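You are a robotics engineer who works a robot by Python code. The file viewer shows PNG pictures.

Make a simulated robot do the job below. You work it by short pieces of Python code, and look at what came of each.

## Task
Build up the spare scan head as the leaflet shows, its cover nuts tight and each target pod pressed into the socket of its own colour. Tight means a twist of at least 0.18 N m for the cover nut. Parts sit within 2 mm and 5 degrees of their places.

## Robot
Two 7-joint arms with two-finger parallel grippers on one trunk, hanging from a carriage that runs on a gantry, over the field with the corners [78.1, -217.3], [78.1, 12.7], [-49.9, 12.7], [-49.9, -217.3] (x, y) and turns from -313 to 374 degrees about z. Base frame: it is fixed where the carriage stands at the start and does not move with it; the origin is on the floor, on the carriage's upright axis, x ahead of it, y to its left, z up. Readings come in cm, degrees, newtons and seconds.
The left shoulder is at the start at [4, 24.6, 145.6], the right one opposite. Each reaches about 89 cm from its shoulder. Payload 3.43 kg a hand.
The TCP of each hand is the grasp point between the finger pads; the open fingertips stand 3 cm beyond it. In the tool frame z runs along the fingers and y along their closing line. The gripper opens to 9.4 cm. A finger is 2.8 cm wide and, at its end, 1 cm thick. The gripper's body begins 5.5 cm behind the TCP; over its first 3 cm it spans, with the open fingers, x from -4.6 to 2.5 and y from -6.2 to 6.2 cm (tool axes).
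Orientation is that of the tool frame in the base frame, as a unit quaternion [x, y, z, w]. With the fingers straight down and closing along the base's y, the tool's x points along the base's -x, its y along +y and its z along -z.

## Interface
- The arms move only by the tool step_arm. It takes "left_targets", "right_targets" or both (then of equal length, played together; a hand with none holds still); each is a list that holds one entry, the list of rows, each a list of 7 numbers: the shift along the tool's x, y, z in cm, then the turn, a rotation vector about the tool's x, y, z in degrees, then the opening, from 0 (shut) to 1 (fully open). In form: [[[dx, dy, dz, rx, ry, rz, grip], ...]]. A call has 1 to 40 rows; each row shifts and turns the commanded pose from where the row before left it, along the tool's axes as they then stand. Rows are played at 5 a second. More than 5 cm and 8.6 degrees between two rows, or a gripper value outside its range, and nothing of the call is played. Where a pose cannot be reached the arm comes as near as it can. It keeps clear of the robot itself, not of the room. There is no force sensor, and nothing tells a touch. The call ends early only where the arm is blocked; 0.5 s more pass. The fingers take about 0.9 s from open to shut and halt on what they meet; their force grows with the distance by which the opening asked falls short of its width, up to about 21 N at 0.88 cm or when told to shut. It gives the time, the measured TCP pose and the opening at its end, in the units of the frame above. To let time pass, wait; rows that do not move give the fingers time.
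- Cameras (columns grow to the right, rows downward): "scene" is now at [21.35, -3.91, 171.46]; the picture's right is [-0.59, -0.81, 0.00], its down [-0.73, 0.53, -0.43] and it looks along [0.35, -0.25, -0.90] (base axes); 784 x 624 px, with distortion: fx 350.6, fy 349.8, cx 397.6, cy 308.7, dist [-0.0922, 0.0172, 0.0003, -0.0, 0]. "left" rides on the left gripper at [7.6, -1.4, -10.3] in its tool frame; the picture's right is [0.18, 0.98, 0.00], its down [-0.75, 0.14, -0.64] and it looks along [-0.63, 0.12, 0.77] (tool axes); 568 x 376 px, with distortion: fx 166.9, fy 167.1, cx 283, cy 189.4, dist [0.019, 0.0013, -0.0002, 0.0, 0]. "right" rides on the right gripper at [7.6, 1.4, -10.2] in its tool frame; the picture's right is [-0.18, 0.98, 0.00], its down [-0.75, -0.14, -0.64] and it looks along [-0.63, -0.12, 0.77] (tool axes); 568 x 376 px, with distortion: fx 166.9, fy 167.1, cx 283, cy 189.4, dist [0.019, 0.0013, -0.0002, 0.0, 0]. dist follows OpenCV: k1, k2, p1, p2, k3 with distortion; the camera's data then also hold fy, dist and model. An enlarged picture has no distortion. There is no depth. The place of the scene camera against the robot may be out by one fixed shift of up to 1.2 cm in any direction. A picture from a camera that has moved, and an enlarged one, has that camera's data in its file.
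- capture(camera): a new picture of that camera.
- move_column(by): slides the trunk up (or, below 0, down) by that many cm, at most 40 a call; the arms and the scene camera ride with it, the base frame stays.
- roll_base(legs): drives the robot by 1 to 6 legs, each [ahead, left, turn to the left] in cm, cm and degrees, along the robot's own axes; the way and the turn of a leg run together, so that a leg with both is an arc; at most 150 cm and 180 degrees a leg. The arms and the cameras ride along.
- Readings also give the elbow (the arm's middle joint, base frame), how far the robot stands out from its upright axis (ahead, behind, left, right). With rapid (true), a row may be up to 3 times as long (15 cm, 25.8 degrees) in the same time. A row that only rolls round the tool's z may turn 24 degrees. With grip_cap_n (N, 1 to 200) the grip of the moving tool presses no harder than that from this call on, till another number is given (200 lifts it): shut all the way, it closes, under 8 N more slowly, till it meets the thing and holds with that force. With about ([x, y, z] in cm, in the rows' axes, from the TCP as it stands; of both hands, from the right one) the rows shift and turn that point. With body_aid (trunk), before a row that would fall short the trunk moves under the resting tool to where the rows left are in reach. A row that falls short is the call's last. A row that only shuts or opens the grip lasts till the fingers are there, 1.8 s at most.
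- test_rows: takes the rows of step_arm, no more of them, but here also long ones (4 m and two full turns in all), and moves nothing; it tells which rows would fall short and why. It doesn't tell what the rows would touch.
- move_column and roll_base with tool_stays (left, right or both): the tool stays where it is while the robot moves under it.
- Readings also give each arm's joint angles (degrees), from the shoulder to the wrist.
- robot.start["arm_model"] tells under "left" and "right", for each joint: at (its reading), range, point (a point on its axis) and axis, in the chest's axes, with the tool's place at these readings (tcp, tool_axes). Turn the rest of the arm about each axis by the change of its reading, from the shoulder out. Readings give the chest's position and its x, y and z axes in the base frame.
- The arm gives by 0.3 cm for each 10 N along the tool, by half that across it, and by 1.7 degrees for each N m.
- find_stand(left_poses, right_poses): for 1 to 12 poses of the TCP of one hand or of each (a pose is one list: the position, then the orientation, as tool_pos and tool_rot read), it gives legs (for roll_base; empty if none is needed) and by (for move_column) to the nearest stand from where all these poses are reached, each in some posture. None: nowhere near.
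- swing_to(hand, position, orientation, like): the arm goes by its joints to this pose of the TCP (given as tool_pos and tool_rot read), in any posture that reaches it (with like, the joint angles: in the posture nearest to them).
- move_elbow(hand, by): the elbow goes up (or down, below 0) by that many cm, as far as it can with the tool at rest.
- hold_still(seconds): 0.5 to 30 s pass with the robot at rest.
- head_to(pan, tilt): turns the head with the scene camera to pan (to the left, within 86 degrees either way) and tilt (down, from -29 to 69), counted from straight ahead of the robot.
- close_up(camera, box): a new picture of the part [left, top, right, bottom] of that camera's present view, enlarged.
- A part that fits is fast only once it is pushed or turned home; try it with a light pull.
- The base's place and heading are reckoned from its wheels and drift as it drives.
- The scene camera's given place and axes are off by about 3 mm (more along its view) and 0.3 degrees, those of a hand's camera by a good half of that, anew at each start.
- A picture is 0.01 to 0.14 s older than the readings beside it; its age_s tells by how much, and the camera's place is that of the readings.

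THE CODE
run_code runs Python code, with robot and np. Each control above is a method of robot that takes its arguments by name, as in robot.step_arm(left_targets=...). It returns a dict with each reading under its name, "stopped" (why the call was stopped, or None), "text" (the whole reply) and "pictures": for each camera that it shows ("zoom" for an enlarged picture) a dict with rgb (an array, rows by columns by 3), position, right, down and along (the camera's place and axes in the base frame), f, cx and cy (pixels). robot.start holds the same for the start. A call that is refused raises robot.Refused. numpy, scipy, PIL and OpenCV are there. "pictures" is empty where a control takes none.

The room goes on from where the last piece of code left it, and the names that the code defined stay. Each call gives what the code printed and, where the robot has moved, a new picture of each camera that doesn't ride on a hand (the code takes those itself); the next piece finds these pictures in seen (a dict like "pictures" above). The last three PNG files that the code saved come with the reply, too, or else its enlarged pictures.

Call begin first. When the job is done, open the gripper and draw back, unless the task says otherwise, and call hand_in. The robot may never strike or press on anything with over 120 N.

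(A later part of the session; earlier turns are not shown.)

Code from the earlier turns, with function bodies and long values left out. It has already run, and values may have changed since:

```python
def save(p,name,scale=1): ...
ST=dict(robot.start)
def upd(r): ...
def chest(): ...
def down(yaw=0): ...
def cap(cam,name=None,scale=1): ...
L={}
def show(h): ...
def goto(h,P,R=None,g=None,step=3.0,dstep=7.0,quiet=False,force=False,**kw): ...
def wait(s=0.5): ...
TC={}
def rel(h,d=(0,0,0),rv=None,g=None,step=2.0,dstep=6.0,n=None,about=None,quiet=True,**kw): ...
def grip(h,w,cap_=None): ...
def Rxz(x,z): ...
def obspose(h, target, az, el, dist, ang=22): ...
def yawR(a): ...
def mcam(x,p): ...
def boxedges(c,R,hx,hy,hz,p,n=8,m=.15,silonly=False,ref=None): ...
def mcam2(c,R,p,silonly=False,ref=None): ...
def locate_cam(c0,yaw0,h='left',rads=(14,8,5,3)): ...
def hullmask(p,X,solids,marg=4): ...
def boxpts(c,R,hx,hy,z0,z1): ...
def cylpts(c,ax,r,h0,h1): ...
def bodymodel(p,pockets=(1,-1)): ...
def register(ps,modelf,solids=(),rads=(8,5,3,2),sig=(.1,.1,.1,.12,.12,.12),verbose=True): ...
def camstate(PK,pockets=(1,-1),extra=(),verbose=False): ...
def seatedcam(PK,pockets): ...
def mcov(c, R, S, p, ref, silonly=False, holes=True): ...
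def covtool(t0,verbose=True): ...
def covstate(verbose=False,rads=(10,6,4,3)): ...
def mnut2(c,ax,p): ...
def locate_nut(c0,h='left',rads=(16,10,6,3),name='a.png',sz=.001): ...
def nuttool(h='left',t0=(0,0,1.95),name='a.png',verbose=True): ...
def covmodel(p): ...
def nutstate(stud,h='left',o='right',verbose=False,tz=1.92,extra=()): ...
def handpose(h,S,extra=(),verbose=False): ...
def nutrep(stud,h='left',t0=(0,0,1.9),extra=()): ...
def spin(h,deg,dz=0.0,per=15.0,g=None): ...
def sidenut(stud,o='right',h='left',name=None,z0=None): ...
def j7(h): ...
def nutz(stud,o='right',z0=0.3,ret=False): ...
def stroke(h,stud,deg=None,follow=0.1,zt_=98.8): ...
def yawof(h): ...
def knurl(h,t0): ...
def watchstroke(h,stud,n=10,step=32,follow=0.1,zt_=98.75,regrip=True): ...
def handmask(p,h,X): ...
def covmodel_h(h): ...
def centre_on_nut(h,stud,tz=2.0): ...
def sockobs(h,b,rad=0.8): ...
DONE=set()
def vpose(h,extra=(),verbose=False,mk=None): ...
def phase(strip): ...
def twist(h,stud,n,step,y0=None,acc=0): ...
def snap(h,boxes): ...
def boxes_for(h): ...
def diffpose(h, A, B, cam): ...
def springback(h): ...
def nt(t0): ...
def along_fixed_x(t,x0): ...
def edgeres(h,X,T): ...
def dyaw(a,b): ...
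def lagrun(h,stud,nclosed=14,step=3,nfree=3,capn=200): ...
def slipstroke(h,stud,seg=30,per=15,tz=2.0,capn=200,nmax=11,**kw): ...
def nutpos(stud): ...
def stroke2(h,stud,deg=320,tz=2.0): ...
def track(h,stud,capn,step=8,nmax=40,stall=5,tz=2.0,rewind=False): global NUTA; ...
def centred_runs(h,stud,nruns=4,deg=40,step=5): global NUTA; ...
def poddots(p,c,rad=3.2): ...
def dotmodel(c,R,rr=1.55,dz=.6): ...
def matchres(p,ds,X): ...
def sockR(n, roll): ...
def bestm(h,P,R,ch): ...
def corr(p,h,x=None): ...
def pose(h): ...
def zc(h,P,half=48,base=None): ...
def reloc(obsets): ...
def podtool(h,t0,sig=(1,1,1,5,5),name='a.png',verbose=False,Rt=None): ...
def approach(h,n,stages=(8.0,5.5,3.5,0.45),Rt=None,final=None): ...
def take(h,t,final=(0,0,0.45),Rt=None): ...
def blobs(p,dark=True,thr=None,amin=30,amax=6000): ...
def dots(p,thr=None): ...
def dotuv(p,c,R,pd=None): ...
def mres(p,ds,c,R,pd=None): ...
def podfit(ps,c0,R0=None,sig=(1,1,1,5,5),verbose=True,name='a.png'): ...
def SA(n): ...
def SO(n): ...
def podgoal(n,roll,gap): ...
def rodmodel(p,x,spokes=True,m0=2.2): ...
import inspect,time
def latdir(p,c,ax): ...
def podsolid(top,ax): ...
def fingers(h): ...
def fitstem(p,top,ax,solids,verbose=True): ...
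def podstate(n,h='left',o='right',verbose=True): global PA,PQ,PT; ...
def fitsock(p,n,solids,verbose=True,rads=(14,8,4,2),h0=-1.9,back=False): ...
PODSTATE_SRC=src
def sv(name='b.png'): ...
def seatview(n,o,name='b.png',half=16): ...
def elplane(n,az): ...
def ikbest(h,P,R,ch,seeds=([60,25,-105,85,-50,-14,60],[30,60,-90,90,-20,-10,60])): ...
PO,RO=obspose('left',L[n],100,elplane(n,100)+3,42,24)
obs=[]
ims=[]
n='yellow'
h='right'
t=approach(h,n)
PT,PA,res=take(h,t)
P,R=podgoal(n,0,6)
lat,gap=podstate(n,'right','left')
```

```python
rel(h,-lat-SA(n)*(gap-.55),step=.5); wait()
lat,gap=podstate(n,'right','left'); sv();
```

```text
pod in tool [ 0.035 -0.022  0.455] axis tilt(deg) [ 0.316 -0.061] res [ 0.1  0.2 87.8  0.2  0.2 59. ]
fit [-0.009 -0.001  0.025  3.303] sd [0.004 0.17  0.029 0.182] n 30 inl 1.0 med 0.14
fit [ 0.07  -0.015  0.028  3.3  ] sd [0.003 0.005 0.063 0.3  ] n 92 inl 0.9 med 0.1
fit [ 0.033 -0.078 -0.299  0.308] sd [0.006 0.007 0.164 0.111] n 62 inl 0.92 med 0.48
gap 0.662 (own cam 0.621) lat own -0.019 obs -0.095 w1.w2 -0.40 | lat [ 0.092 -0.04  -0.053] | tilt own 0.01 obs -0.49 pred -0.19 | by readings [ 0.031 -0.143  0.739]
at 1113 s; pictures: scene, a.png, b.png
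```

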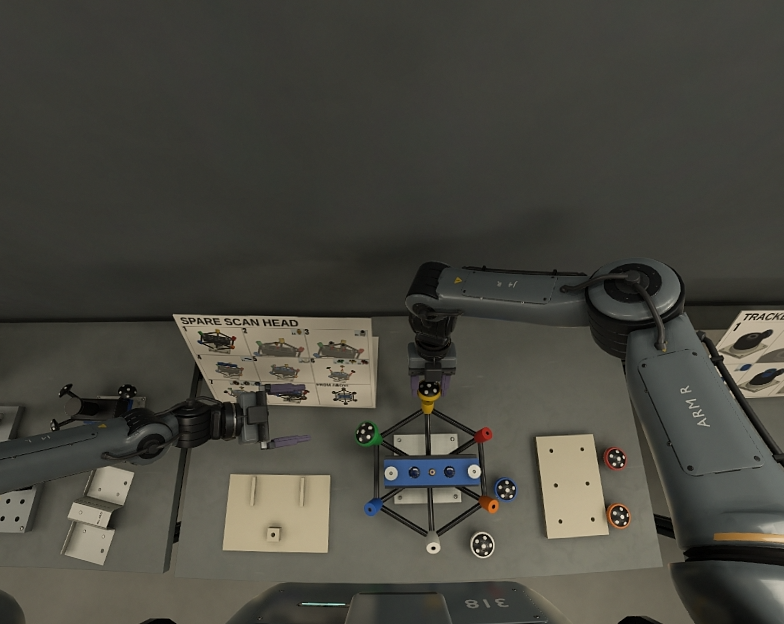

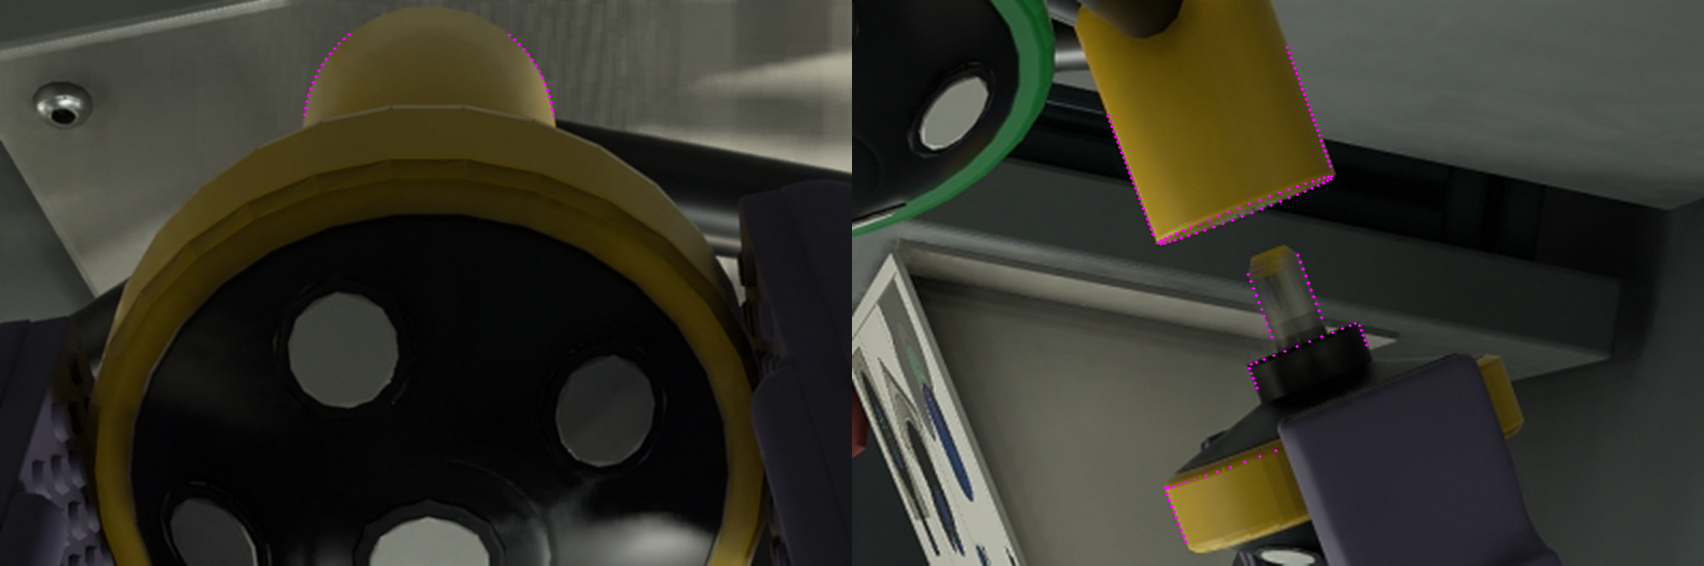

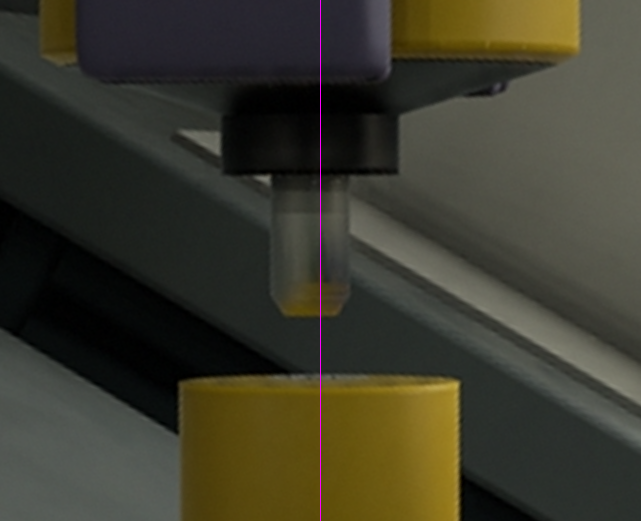

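```python
def enter(n,h,o,lat,gap):
    for k in range(4):
        if np.linalg.norm(lat)<.06 and gap<.8: break
        rel(h,-lat*.7-SA(n)*max(0,gap-.3)*.7,step=.2); wait(); lat,gap=podstate(n,h,o,False)
    if np.linalg.norm(lat)>.09: print('NOT CENTRED'); return lat,gap
    rel(h,-lat*.5-SA(n)*(gap+.6),step=.2); wait(); lat,gap=podstate(n,h,o,False); sv(); return lat,gap
lat,gap=enter(n,'right','left',lat,gap)
```

```text
pod in tool [ 0.049 -0.02   0.435] axis tilt(deg) [0.08  0.054] res [ 0.1  0.2 88.2  0.2  0.2 58.8]
gap 0.342 (own cam 0.410) lat own -0.035 obs 0.093 w1.w2 -0.41 | lat [-0.079 -0.018  0.045] | tilt own -0.16 obs 0.05 pred 0.07 | by readings [0.054 0.061 0.426]
pod in tool [ 0.035 -0.021  0.457] axis tilt(deg) [0.299 0.002] res [ 0.1  0.2 87.9  0.2  0.3 58.9]
gap 0.307 (own cam 0.381) lat own 0.065 obs -0.032 w1.w2 -0.39 | lat [ 0.016  0.063 -0.009] | tilt own -0.08 obs 0.07 pred -0.16 | by readings [ 0.111 -0.102  0.469]
pod in tool [ 0.034 -0.021  0.459] axis tilt(deg) [ 0.366 -0.042] res [ 0.1  0.2 87.8  0.2  0.2 59. ]
gap 0.306 (own cam 0.312) lat own -0.045 obs 0.003 w1.w2 -0.41 | lat [ 0.007 -0.047 -0.004] | tilt own -0.10 obs -0.32 pred -0.23 | by readings [0.104 0.013 0.388]
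pod in tool [ 0.041 -0.023  0.449] axis tilt(deg) [ 0.277 -0.112] res [ 0.1  0.2 87.8  0.2  0.2 58.8]
gap -0.574 (own cam -0.355) lat own -0.005 obs 0.004 w1.w2 -0.40 | lat [-0.003 -0.004  0.002] | tilt own 0.13 obs -0.65 pred -0.24 | by readings [ 0.034 -0.135 -0.46 ]
at 1118 s; pictures: scene, a.png, b.png
```

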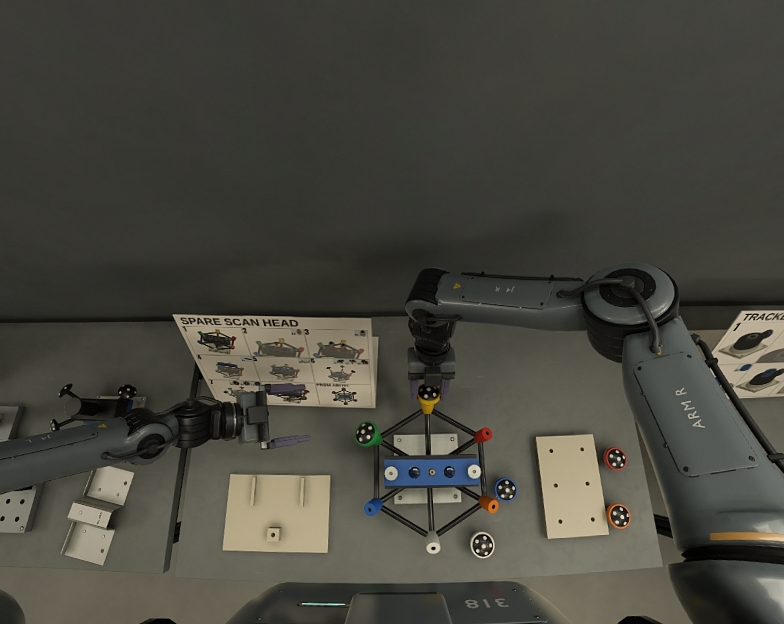

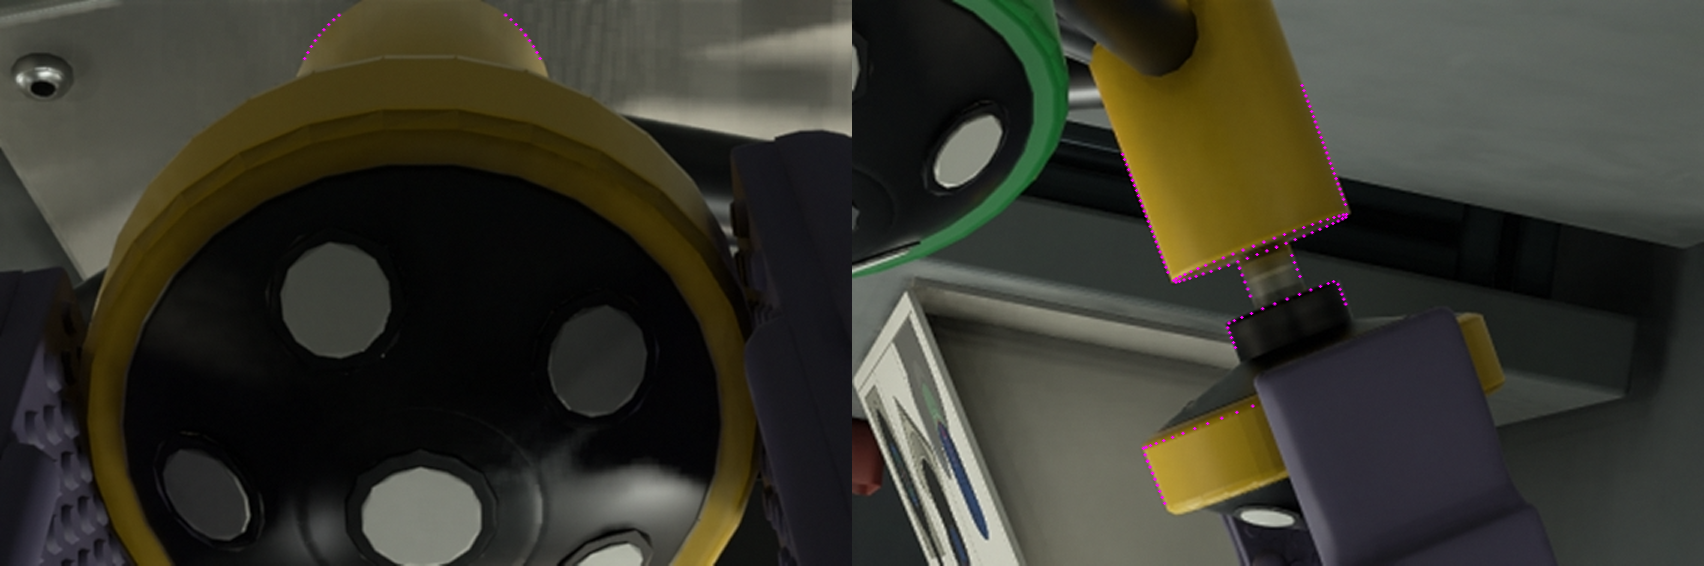

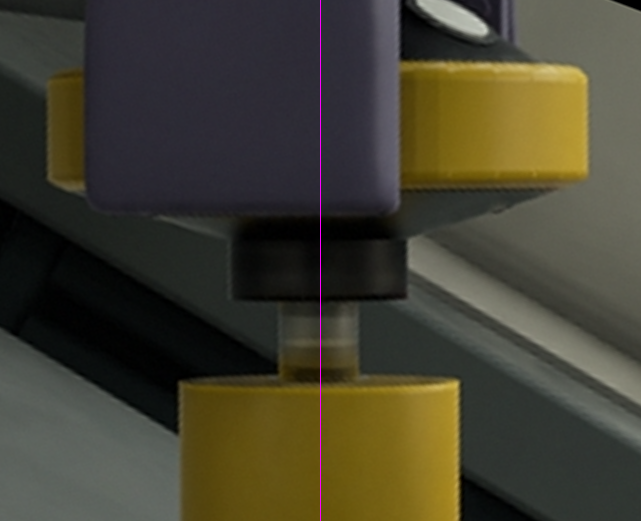

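```python
def pushhome(n,h,o,gap):
    cmd=gap
    for d in (1.4+gap+.15,.4,.3):
        rel(h,-SA(n)*d,step=.15); wait(); cmd-=d; lat,g=podstate(n,h,o,False); print('   commanded',round(cmd,2),'seen',round(g,3))
        if g>-.9: print('NOT GOING IN'); break
    sv(); return cmd,g
cmd,g=pushhome(n,'right','left',gap)
```

```text
pod in tool [-0.394  0.303  0.664] axis tilt(deg) [-10.761  12.396] res [23.1 72.  69.9  0.5  1.3 43. ]
gap -1.145 (own cam -0.987) lat own 0.761 obs -0.417 w1.w2 -0.41 | lat [ 0.229  0.723 -0.133] | tilt own -14.61 obs 13.30 pred 13.34 | by readings [ 0.719 -0.658 -0.897]
   commanded -1.55 seen -1.145
pod in tool [ 0.041 -0.021  0.453] axis tilt(deg) [0.425 0.017] res [ 0.2  0.2 87.7  0.3  0.2 59.3]
gap -1.415 (own cam -1.328) lat own 0.003 obs -0.014 w1.w2 -0.41 | lat [ 0.012  0.001 -0.007] | tilt own -0.31 obs -0.33 pred -0.36 | by readings [ 0.086 -0.022 -1.332]
   commanded -1.95 seen -1.415
pod in tool [ 0.049 -0.021  0.444] axis tilt(deg) [ 0.583 -0.051] res [ 0.1  0.2 87.9  0.2  0.2 59.7]
gap -1.413 (own cam -1.321) lat own -0.001 obs -0.012 w1.w2 -0.41 | lat [ 0.011 -0.004 -0.007] | tilt own -0.15 obs -0.60 pred -0.64 | by readings [ 0.088 -0.021 -1.326]
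   commanded -2.25 seen -1.413
at 1123 s; pictures: scene, a.png, b.png
```

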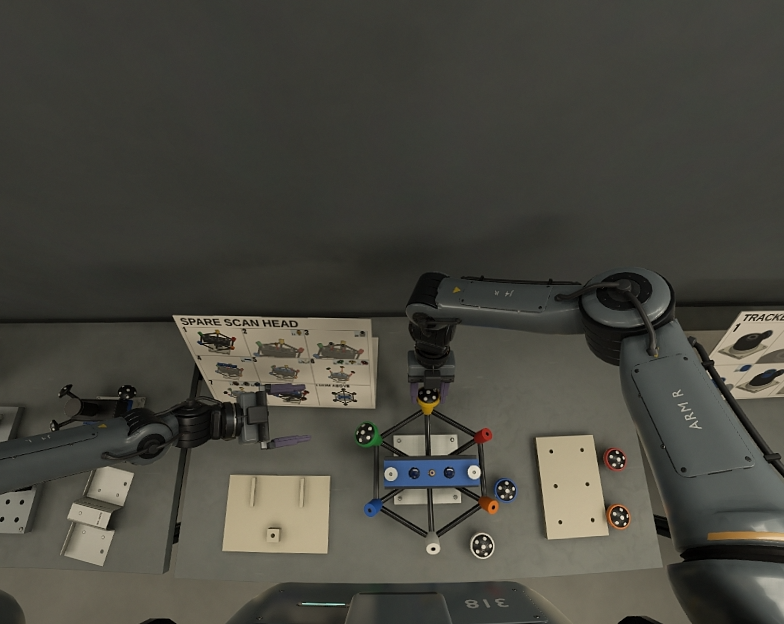

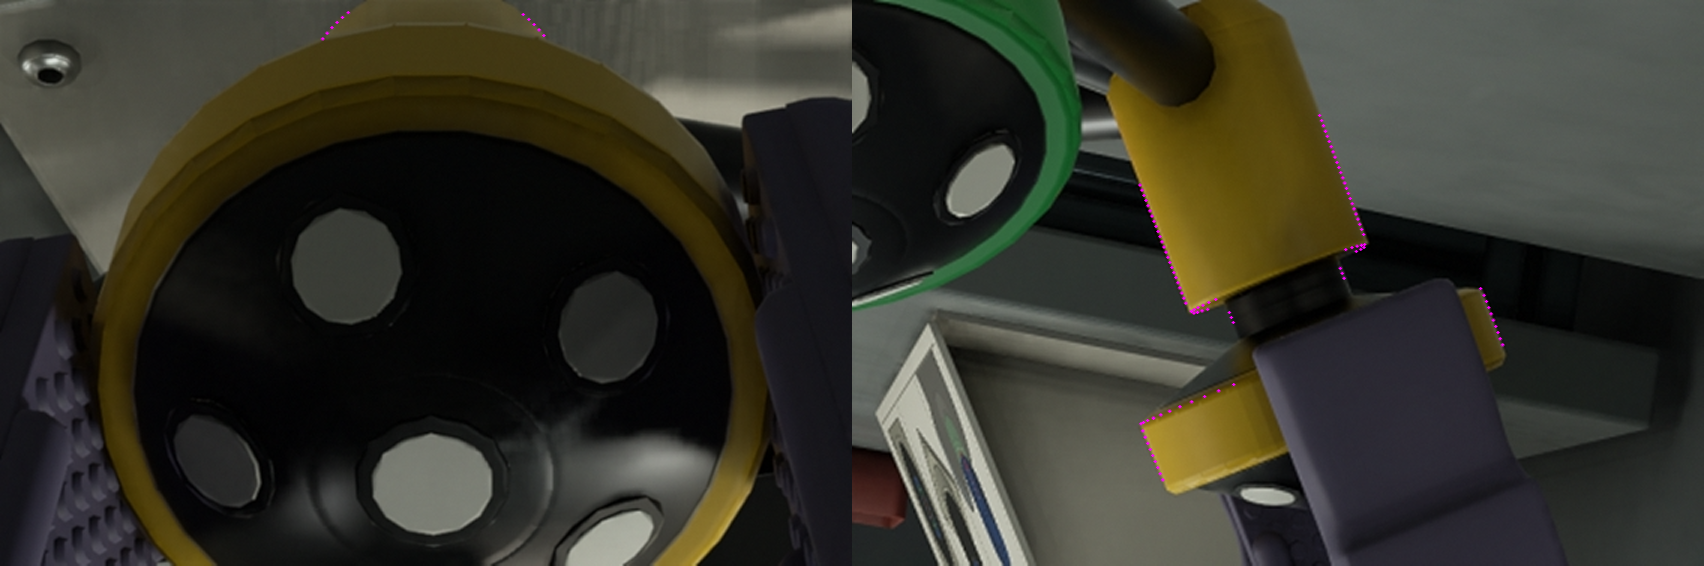

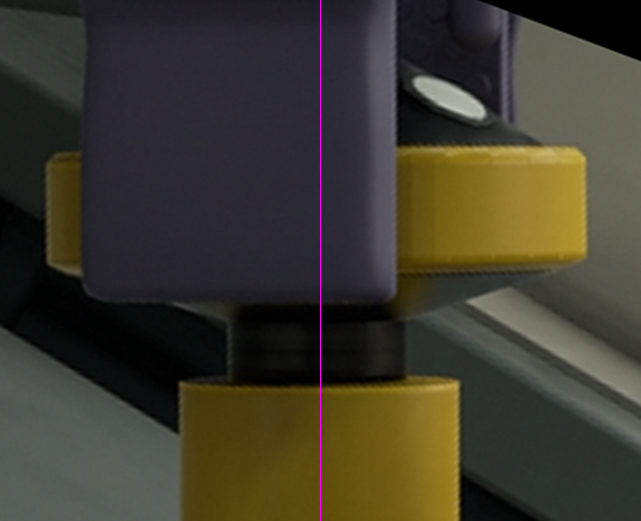

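```python
src=PODSTATE_SRC.replace("PT,PA,res=podtool(h,PT,name=None,Rt=Rxz([1,0,0],PA))","t_,a_,res=podtool(h,PT,name=None,Rt=Rxz([1,0,0],PA))\n    if (res<1).sum()>=4: PT,PA=t_,a_\n    else: print('dot fit rejected')"); exec(src); PODSTATE_SRC=src
def depth(n,o,h=None):
    q,c2,im=seatview(n,o,None); sol=[cylpts(c2,SA(n),1.39,-2,0)]
    if h: F=fingers(h); sol+=[min(F,key=lambda f:np.linalg.norm(f.mean(0)-q['position']))]
    t2,a2,X3=fitstem(q,c2+SA(n)*3.25,SA(n),sol,False); d=(t2-c2)@SA(n); print('   tip depth %.3f'%d); return d,im
def finish(n,h,o,cmd):
    rel(h,SA(n)*(-1.45-cmd),step=.2); wait()
    grip(h,6.5,200); grip(h,0,2); wait(); rel(h,SA(n)*0.8,step=.2); wait()
    t,a,res=podtool(h,PT+[0,0,.5],name=None,Rt=Rxz([1,0,0],PA)); d1,im1=depth(n,o,h)
    if d1>-1.25: print('CAME OUT'); save(im1,'b.png'); return False
    grip(h,7.2,200); rel(h,SA(n)*4,step=1); wait()
    t,a,res=podtool(h,[.03,0,t[2]+4 if abs(t[2]-1)<.6 else 4.9],name=None,Rt=Rxz([1,0,0],PA))
    if (res<1).sum()<4 or abs(t[2]-4.9)>.6: print('UNEXPECTED'); return False
    grip(h,0,200); R=pose(h)[1]; rel(h,R.apply(t-[0,0,3.2]),step=.5); wait(); P0=pose(h)[0]
    rel(h,-SA(n)*1.0,step=.1); wait(); print('press: moved',(P0-pose(h)[0])@SA(n),'of 1.0')
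    rel(h,SA(n)*5,step=.7); wait(); d2,im2=depth(n,o)
    save(np.clip(255*(np.hstack([im1,im2])/255.)**.6,0,255),'b.png'); return True
print(finish(n,'right','left',cmd))
```

```text
width 6.53
width 5.31
pod in tool [-1.081  0.229  2.919] axis tilt(deg) [-2.258 24.612] res [21.4 73.7 56.5  0.2 13.7 76.5]
view angle over face plane 2.683238002911897
   tip depth -1.435
width 7.21
pod in tool [ 0.079 -0.003  5.237] axis tilt(deg) [0.666 0.049] res [0.1 0.  0.1 0.  0.1 0.1]
width 0.0
press: moved 0.3105143266408344 of 1.0
view angle over face plane 2.7157763002806155
   tip depth -1.482
True
at 1140 s; pictures: scene, b.png
```

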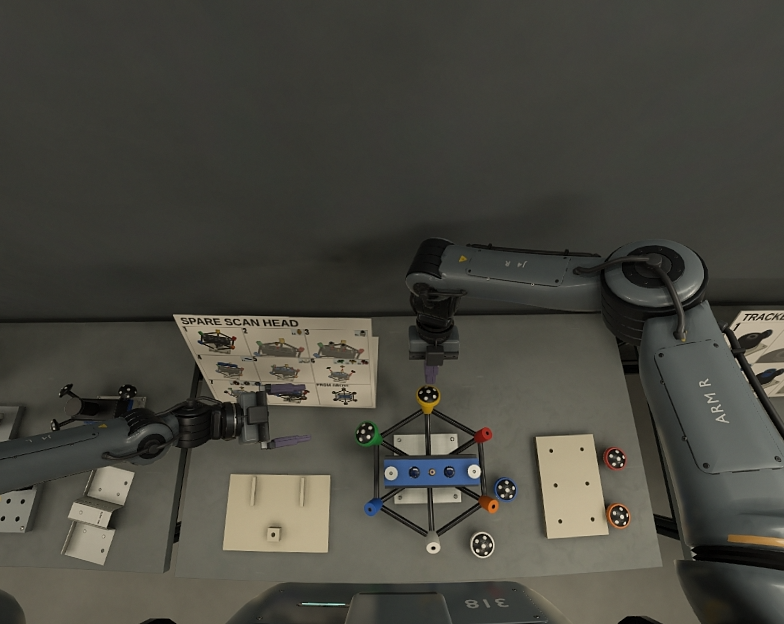

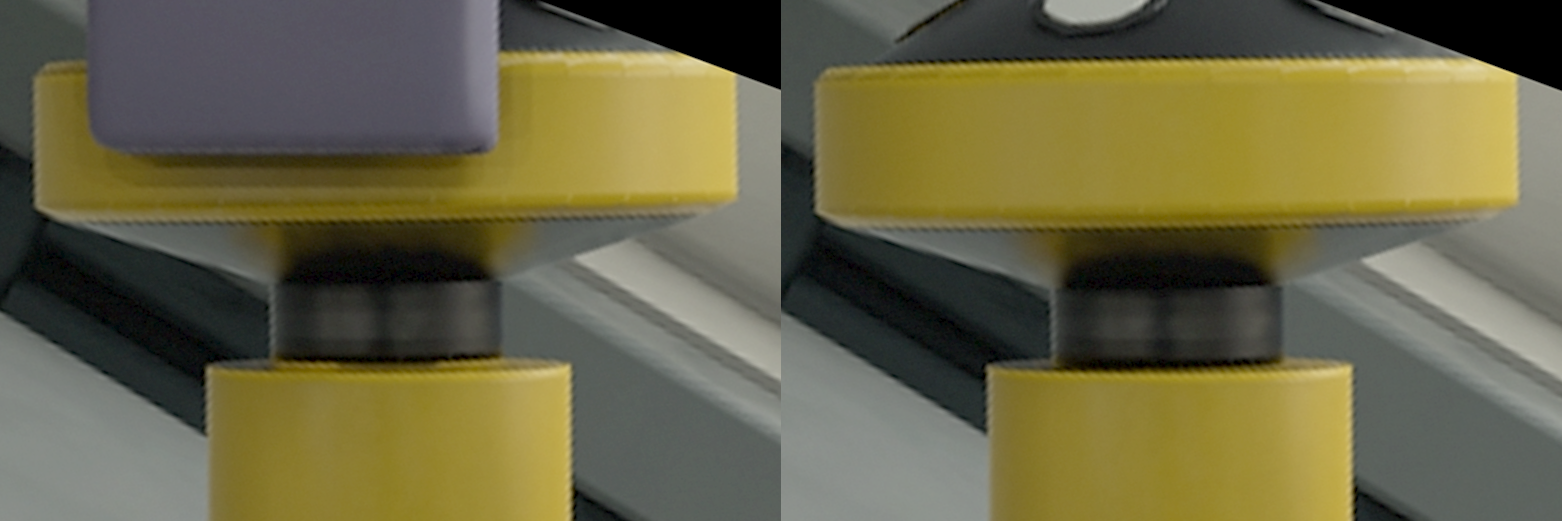

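```python
DONE.add('yellow'); rel('right',SA(n)*3+[0,-4,4],step=2); rel('left',[0,0,8],step=2)
def survey(n,hh,oo,chs,rolls,azs,yaws,dist=44):
    for ch in chs:
        ch=np.array(ch,float); print('CH',ch)
        for y in yaws:
            m,q,pts=ikbest(hh,L[n+'pod']+[0,0,.5],down(y),ch); print('  pick',y,round(m),None if q is None else q.round(0))
        for roll in rolls:
            P=SO(n)+SA(n)*5; R=sockR(n,roll); m,q,pts=ikbest(hh,P,R,ch); x=R.apply([-1,0,0]); print('  roll',roll,'yaw',round(np.degrees(np.arctan2(x[1],x[0]))),round(m),None if q is None else (q.round(0),pts[3].round(0),pts[5].round(0)))
        for az in azs:
            P,R=obspose(oo,L[n],az,elplane(n,az),dist,24); m,q,pts=ikbest(oo,P,R,ch)
            cam=P+R.apply(TC[oo][0]); w2=latdir({'position':cam},SO(n),SA(n))[1]
            dots_=[round(float(latdir({'position':SO(n)+SA(n)*5+sockR(n,r).apply(TC[hh][0])},SO(n),SA(n))[1]@w2),2) for r in rolls]
            print('  obs',az,P.round(0),round(m),dots_,None if q is None else (q.round(0),pts[3].round(0),pts[5].round(0)))
survey('red','right','left',[(56,-66,148),(50,-72,155),(44,-80,155)],(-110,-70,70),(92,120,150),(90,180))
```

```text
CH [ 56. -66. 148.]
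  pick 90 55 [ 21.  78. -91.  89. -21. -10.   4.]
  pick 180 51 [ 26.  78. -96.  89. -20. -10. -85.]
  roll -110 yaw 13 35 (array([ 48.,  61., -96., 109., -49.,  -1., 117.]), array([  74., -119.,  135.]), array([ 86., -97., 112.]))
  roll -70 yaw 47 35 (array([ 50.,  61., -98., 109., -48.,  -1.,  77.]), array([  74., -119.,  136.]), array([ 86., -97., 112.]))
  roll 70 yaw -167 35 (array([  52.,   61., -100.,  109.,  -47.,   -0.,  -62.]), array([  75., -119.,  136.]), array([ 86., -97., 112.]))
  obs 92 [ 81. -59. 108.] 10 [0.1, -0.56, -0.1] (array([ 44.,  57., -86., 134., -39., -23.,  52.]), array([ 75., -15., 133.]), array([ 80., -47., 123.]))
  obs 120 [ 69. -63. 110.] -1 [0.5, -0.17, -0.51] None
  obs 150 [ 58. -71. 108.] 16 [0.84, 0.29, -0.84] (array([-50.,  14., -83., 124.,  68., -14., -40.]), array([ 35., -36., 126.]), array([ 47., -65., 123.]))
CH [ 50. -72. 155.]
  pick 90 55 [ 25.  61. -92.  75. -25. -12.   6.]
  pick 180 50 [ 29.  61. -97.  75. -23. -11. -81.]
  roll -110 yaw 13 37 (array([ 48.,  43., -97.,  87., -47.,   2., 116.]), array([  74., -117.,  137.]), array([ 86., -97., 112.]))
  roll -70 yaw 47 38 (array([ 49.,  43., -99.,  88., -46.,   3.,  77.]), array([  74., -117.,  137.]), array([ 86., -97., 112.]))
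  roll 70 yaw -167 41 (array([  53.,   42., -104.,   88.,  -43.,    4.,  -61.]), array([  75., -117.,  138.]), array([ 86., -97., 112.]))
  obs 92 [ 81. -59. 108.] 27 [0.1, -0.56, -0.1] (array([ 42.,  60., -86., 117., -35.,  -8.,  38.]), array([ 68., -20., 141.]), array([ 80., -47., 123.]))
  obs 120 [ 69. -63. 110.] 7 [0.5, -0.17, -0.51] (array([ 20.,  61., -95., 137.,   7., -45.,  30.]), array([ 60., -19., 137.]), array([ 63., -53., 125.]))
  obs 150 [ 58. -71. 108.] 21 [0.84, 0.29, -0.84] (array([-38.,  26., -75., 123.,  60., -25., -23.]), array([ 35., -35., 130.]), array([ 47., -65., 123.]))
CH [ 44. -80. 155.]
  pick 90 52 [ 32.  53. -92.  74. -32. -18.  13.]
  pick 180 49 [ 36.  52. -98.  75. -31. -17. -75.]
  roll -110 yaw 13 35 (array([ 53.,  28., -99.,  74., -49.,   6., 121.]), array([  73., -118.,  136.]), array([ 86., -97., 112.]))
  roll -70 yaw 47 37 (array([  54.,   28., -101.,   75.,  -47.,    7.,   82.]), array([  73., -118.,  136.]), array([ 86., -97., 112.]))
  roll 70 yaw -167 40 (array([  57.,   27., -106.,   75.,  -44.,    9.,  -55.]), array([  74., -117.,  137.]), array([ 86., -97., 112.]))
  obs 92 [ 81. -59. 108.] 37 [0.1, -0.56, -0.1] (array([ 49.,  64., -87., 107., -38.,   6.,  33.]), array([ 61., -26., 144.]), array([ 80., -47., 123.]))
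  obs 120 [ 69. -63. 110.] 10 [0.5, -0.17, -0.51] (array([ 23.,  74., -84., 134., -10., -29.,  44.]), array([ 53., -24., 144.]), array([ 63., -53., 125.]))
  obs 150 [ 58. -71. 108.] 12 [0.84, 0.29, -0.84] (array([-25.,  43., -78., 132.,  57., -35.,  -8.]), array([ 37., -34., 130.]), array([ 47., -65., 123.]))
at 1143 s; pictures: scene
```

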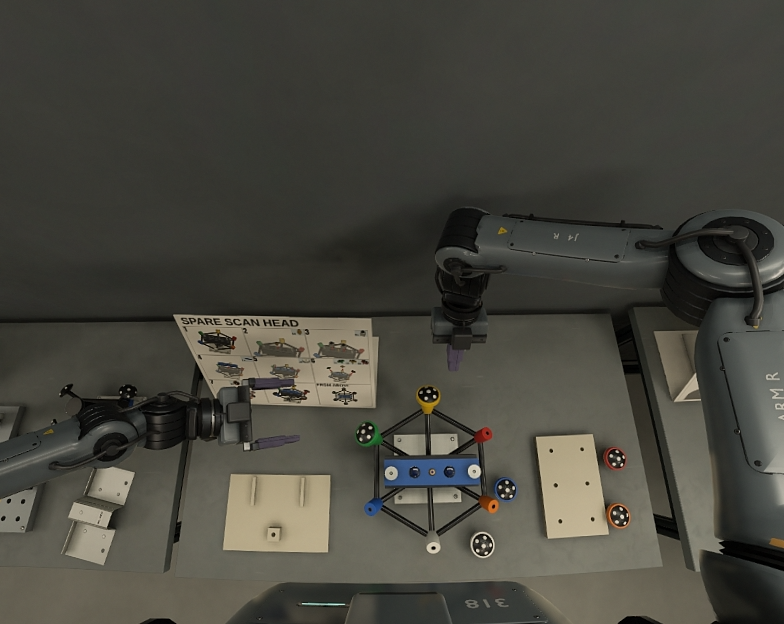

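```python
def drive(x,y,z):
    if z>chest()[0][2]+1: r=upd(robot.move_column(by=z-chest()[0][2])); print(r['stopped'])
    c,A=chest(); d=A.T@np.array([x-c[0],y-c[1],0]); r=upd(robot.roll_base(legs=[[float(d[0]),float(d[1]),0]])); print(r['stopped'])
    if z<chest()[0][2]-1: r=upd(robot.move_column(by=z-chest()[0][2])); print(r['stopped'])
    print('chest',chest()[0]); show('left'); show('right')
def rereg():
    obs=[]; ims=[]
    for h_ in('left','right'):
        b=cap(h_); ims.append(b['rgb']); o=sockobs(h_,b,1.5)[1]; print(h_,len(o)); obs.append(o)
    reloc(obs); save(np.hstack(ims),'c.png')
n='red'; h='right'
goto('right',[90,-88,107],down(170),g=7/9.4)
drive(44,-80,155)
goto('right',[76,-100,108],down(90)); wait(); rereg()
goto(h,[L[n+'pod'][0],L[n+'pod'][1],102],down(90)); goto(h,L[n+'pod']+[0,0,11],down(90)); wait()
t=approach(h,n); print(t)
```

```text
err [0.276 0.211 0.14 ] [0.238 0.095 0.058] q [90.7, 45.2, -121.0, 123.5, -63.4, -15.7, -6.2] w 7.0
None
None
chest [ 44.06 -79.8  155.09]
left [ 71.805 -58.199 113.65 ] rot vs down [-39.549 -47.538 -72.915] w 9.37 q [63.2, 82.0, -119.8, 122.0, -6.8, 18.3, 33.6] t 1147.2
right [  77.944 -101.892  114.17 ] rot vs down [ -0.17   -0.171 170.057] w 7.0 q [91.0, 45.0, -121.6, 123.7, -63.0, -16.1, -5.9] t 1147.2
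err [0.008 0.372 0.14 ] [-0.081  0.243 -0.006] q [75.9, 42.0, -115.6, 117.5, -62.7, -24.9, 71.3] w 7.0
left 0
right 1
reloc [-0.087  0.083 -0.002] res px [0. 0.]
err [-0.055 -0.302 -0.11 ] [-0.08  -0.405  0.073] q [69.2, 70.3, -120.4, 107.8, -42.5, -20.5, 30.0] w 7.0
err [ 0.104  0.018 -0.1  ] [ 0.486  0.163 -0.089] q [61.3, 62.4, -120.7, 96.9, -34.4, -18.2, 28.1] w 7.0
pod in tool [0.29  0.316 7.965] axis tilt(deg) [-0.241  0.069] res [0.1 0.  0.1 0.1 0.  0.1]
pod in tool [ 0.052 -0.071  5.571] axis tilt(deg) [-0.213  0.07 ] res [0.1 0.1 0.1 0.  0.1 0.1]
pod in tool [ 0.092 -0.048  3.473] axis tilt(deg) [-0.141  0.151] res [0.1 0.  0.1 0.1 0.1 0.1]
pod in tool [-0.109  0.042  0.485] axis tilt(deg) [0.004 0.098] res [0.1 0.  0.  0.  0.1 0.1]
[-0.109  0.042  0.485]
at 1161 s; pictures: scene, c.png, a.png
```

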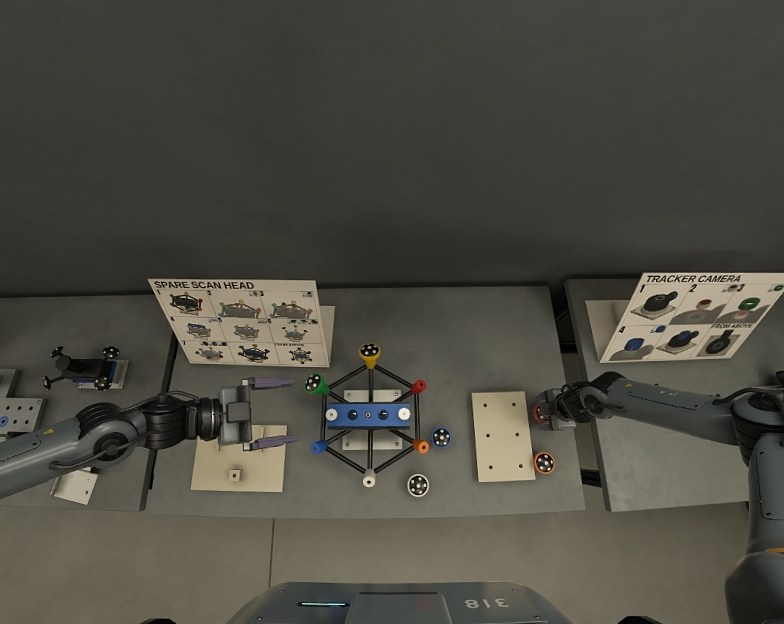

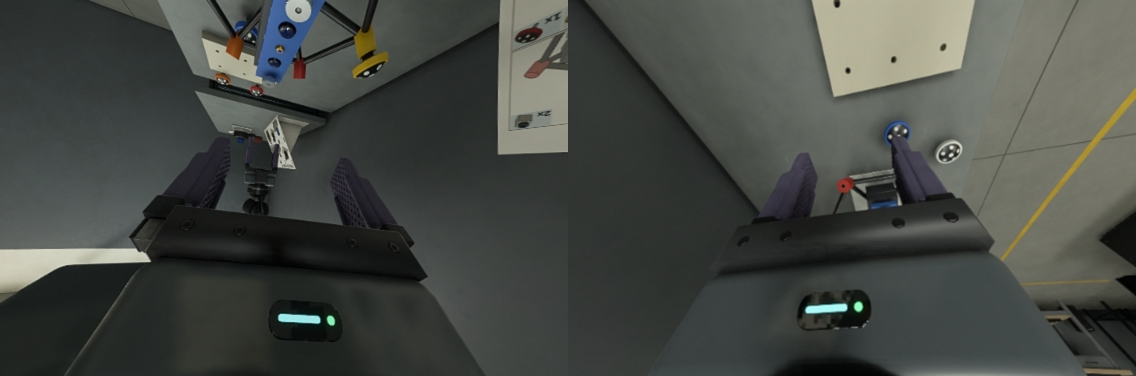

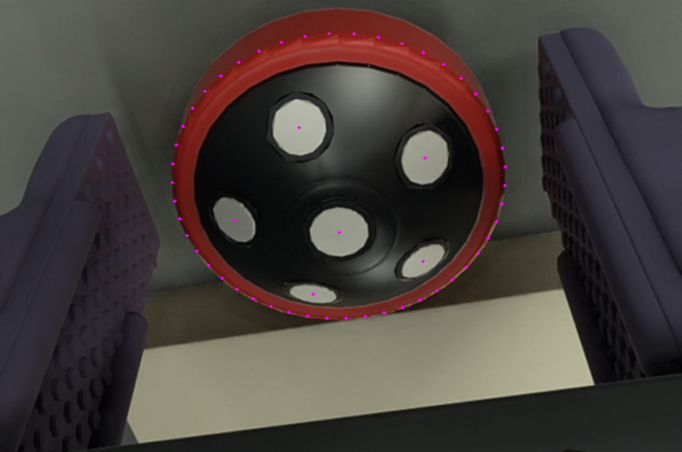

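```python
PT,PA,res=take(h,t)
assert 5.1<ST[h+'_gripper_width']<5.5 and (res<1).sum()>=4
rel(h,[0,0,18],step=3)
roll=70; P,R=podgoal(n,roll,6); print(P)
goto(h,[P[0],P[1]-8,104],R); goto(h,P,R); goto(h,*podgoal(n,roll,2.0),step=1); wait()
PO,RO=obspose('left',L[n],92,elplane(n,92),44,24)
goto('left',PO+[0,0,3],RO); goto('left',PO,RO); wait()
lat,gap=podstate(n,'right','left')
```

```text
width 5.34
width 5.27
pod in tool [-0.008 -0.026  0.486] axis tilt(deg) [ 0.252 -0.022] res [0.1 0.  0.  0.1 0.2 0.2]
[ 82.909 -91.168 101.201]
err [ 0.07   0.002 -0.15 ] [-0.016 -0.098 -0.194] q [76.6, 41.2, -122.8, 90.3, -38.8, 18.1, -51.4] w 5.27
err [-0.271  0.041 -0.031] [0.022 0.248 0.365] q [71.5, 30.0, -120.9, 84.6, -36.6, 15.0, -45.9] w 5.27
err [ 0.076  0.048 -0.126] [-0.023  0.095 -0.029] q [66.9, 26.1, -120.9, 79.1, -34.3, 14.3, -46.5] w 5.27
err [ 0.058  0.051 -0.109] [-0.014  0.316  0.019] q [72.3, 65.1, -113.2, 111.4, -28.9, 9.0, 41.3] w 9.37
err [-0.042  0.001  0.051] [-0.109 -0.149 -0.074] q [68.7, 63.0, -113.7, 107.9, -25.5, 8.9, 38.8] w 9.37
pod in tool [-0.013 -0.028  0.47 ] axis tilt(deg) [-0.109  0.07 ] res [0.4 0.4 0.2 0.2 0.1 0.1]
fit [-0.047  0.229 -0.113  2.797] sd [0.003 0.046 0.016 0.046] n 65 inl 0.85 med 0.28
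fit [ 0.053  0.015 -0.072  3.3  ] sd [0.004 0.004 0.066 0.3  ] n 96 inl 0.94 med 0.21
fit [-0.035  0.109  0.386  0.091] sd [0.005 0.01  0.131 0.084] n 76 inl 0.97 med 0.35
gap 2.051 (own cam 1.782) lat own -0.183 obs -0.149 w1.w2 -0.13 | lat [ 0.151 -0.161 -0.124] | tilt own -0.11 obs 0.58 pred 0.20 | by readings [-0.026 -0.096  1.942]
at 1176 s; pictures: scene, a.png
```

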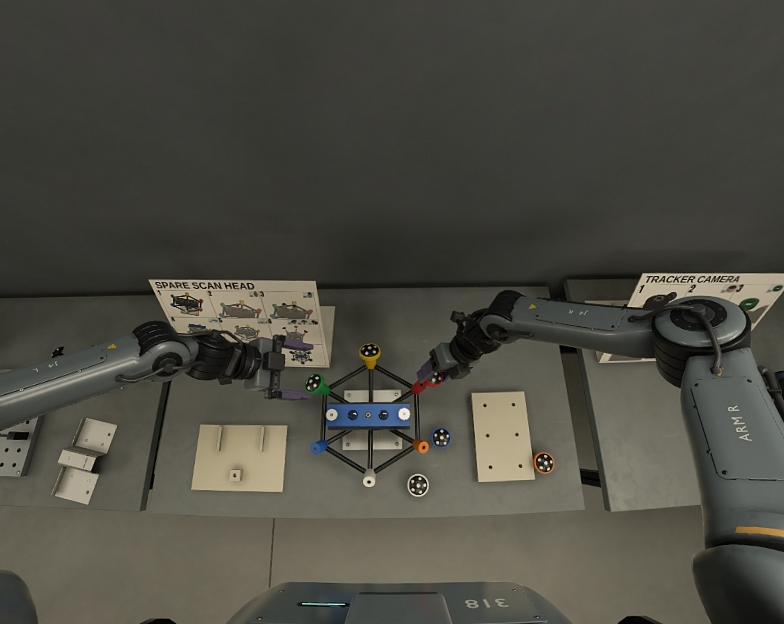

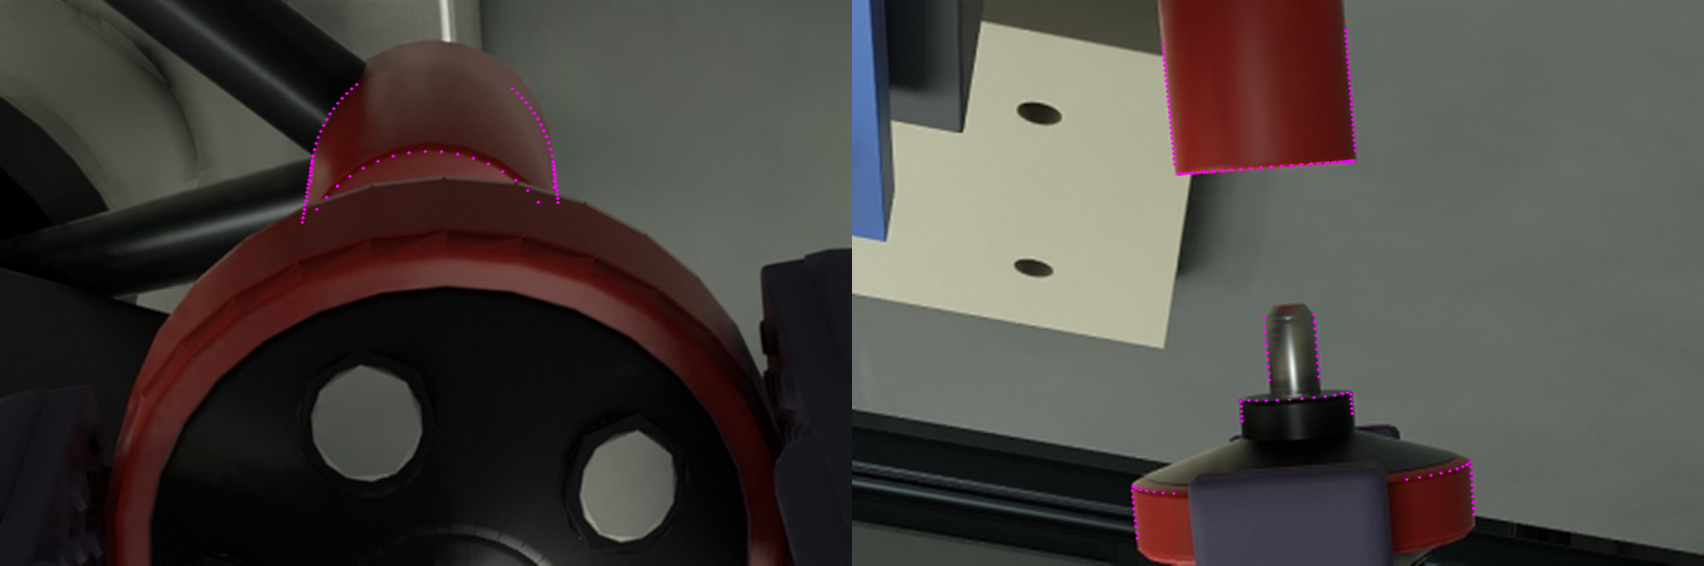

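```python
FS=inspect.getsource(fitsock).replace("sig=(.3,.2,.08,.3)","sig=(.3,.1 if back else .2,.15,.03)"); exec(FS); SL=3.4
rel(h,-lat*.8-SA(n)*(gap-.7),step=.5); wait()
lat,gap=podstate(n,'right','left'); sv();
```

```text
pod in tool [-0.014 -0.028  0.471] axis tilt(deg) [-0.039  0.126] res [0.4 0.4 0.2 0.1 0.1 0.1]
fit [-0.077  0.077 -0.178  3.393] sd [0.006 0.085 0.025 0.03 ] n 33 inl 0.52 med 0.92
fit [ 0.057  0.009 -0.14   3.4  ] sd [0.004 0.004 0.09  0.03 ] n 96 inl 0.93 med 0.17
fit [-0.129  0.024  0.246  0.037] sd [0.004 0.008 0.129 0.082] n 74 inl 0.93 med 0.36
gap 0.761 (own cam 0.510) lat own -0.067 obs -0.063 w1.w2 -0.12 | lat [ 0.063 -0.058 -0.047] | tilt own -0.16 obs 0.45 pred 0.21 | by readings [0.013 0.077 0.736]
at 1177 s; pictures: scene, a.png, b.png
```

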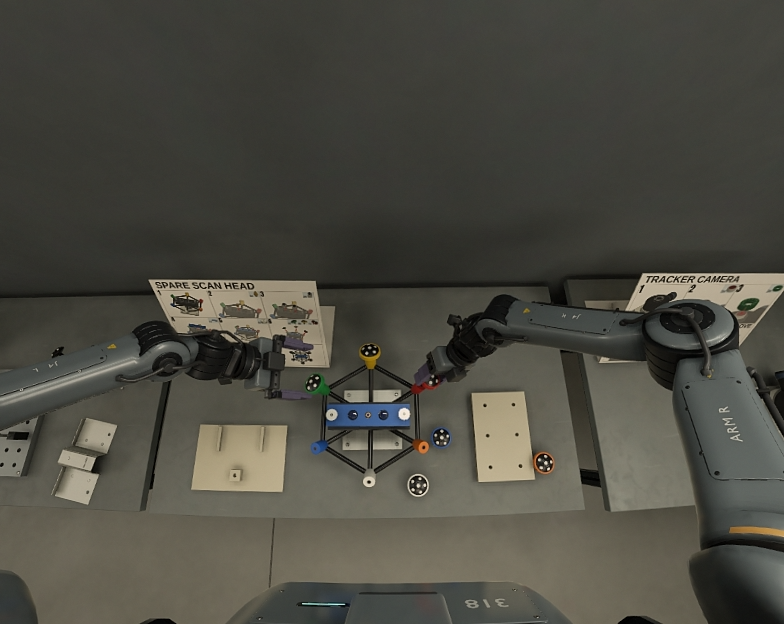

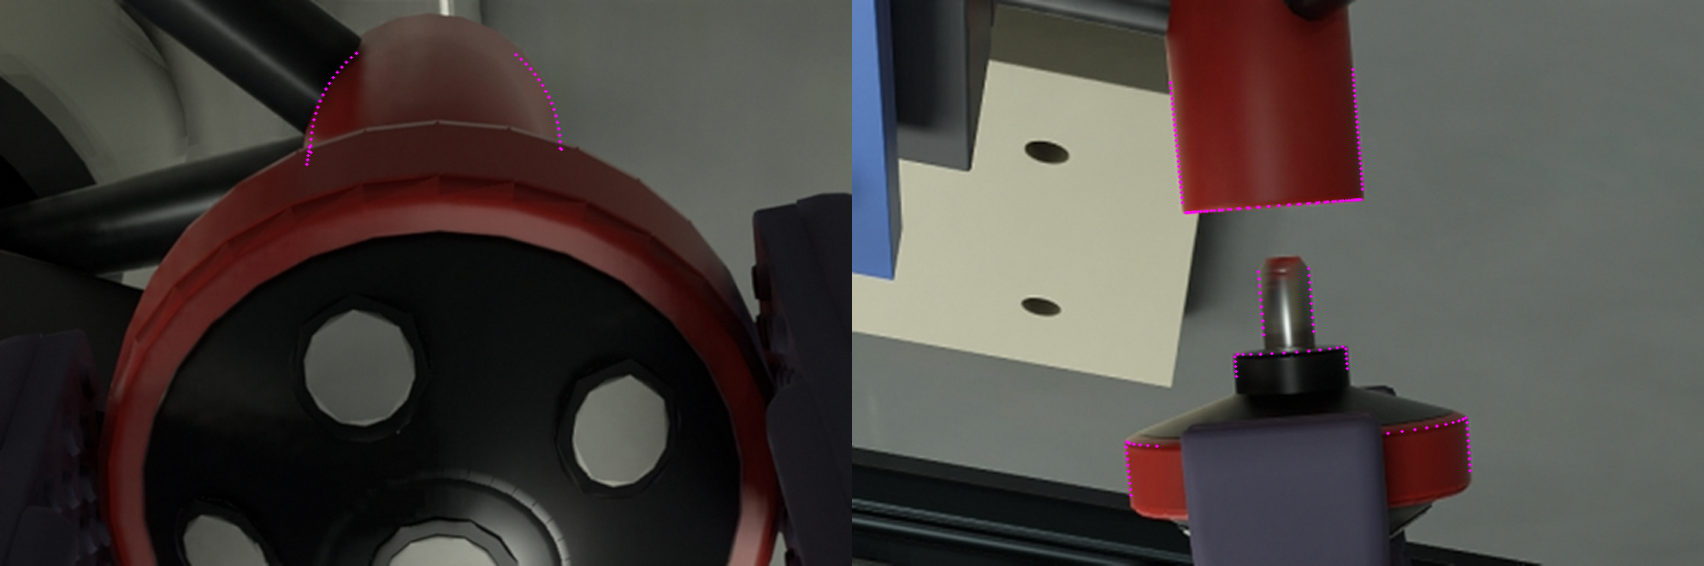

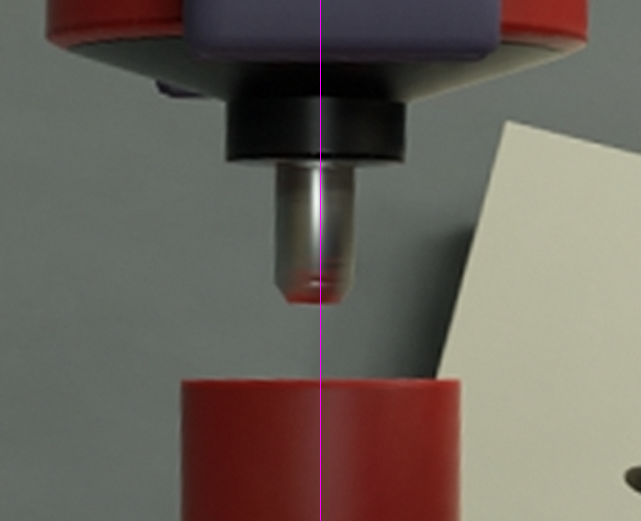

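```python
lat,gap=enter(n,'right','left',lat,gap)
```

```text
pod in tool [-0.012 -0.027  0.467] axis tilt(deg) [-0.149  0.148] res [0.3 0.4 0.2 0.2 0.1 0.1]
gap 0.452 (own cam 0.412) lat own 0.049 obs -0.021 w1.w2 -0.10 | lat [0.019 0.045 0.017] | tilt own -0.18 obs 0.47 pred 0.23 | by readings [0.04  0.066 0.35 ]
pod in tool [-0.016 -0.028  0.472] axis tilt(deg) [-0.05  0.17] res [0.4 0.4 0.2 0.2 0.1 0.1]
gap -0.670 (own cam -0.618) lat own 0.072 obs -0.008 w1.w2 -0.10 | lat [0.005 0.065 0.031] | tilt own -0.21 obs 0.37 pred 0.11 | by readings [ 0.163  0.06  -0.718]
at 1181 s; pictures: scene, a.png, b.png
```

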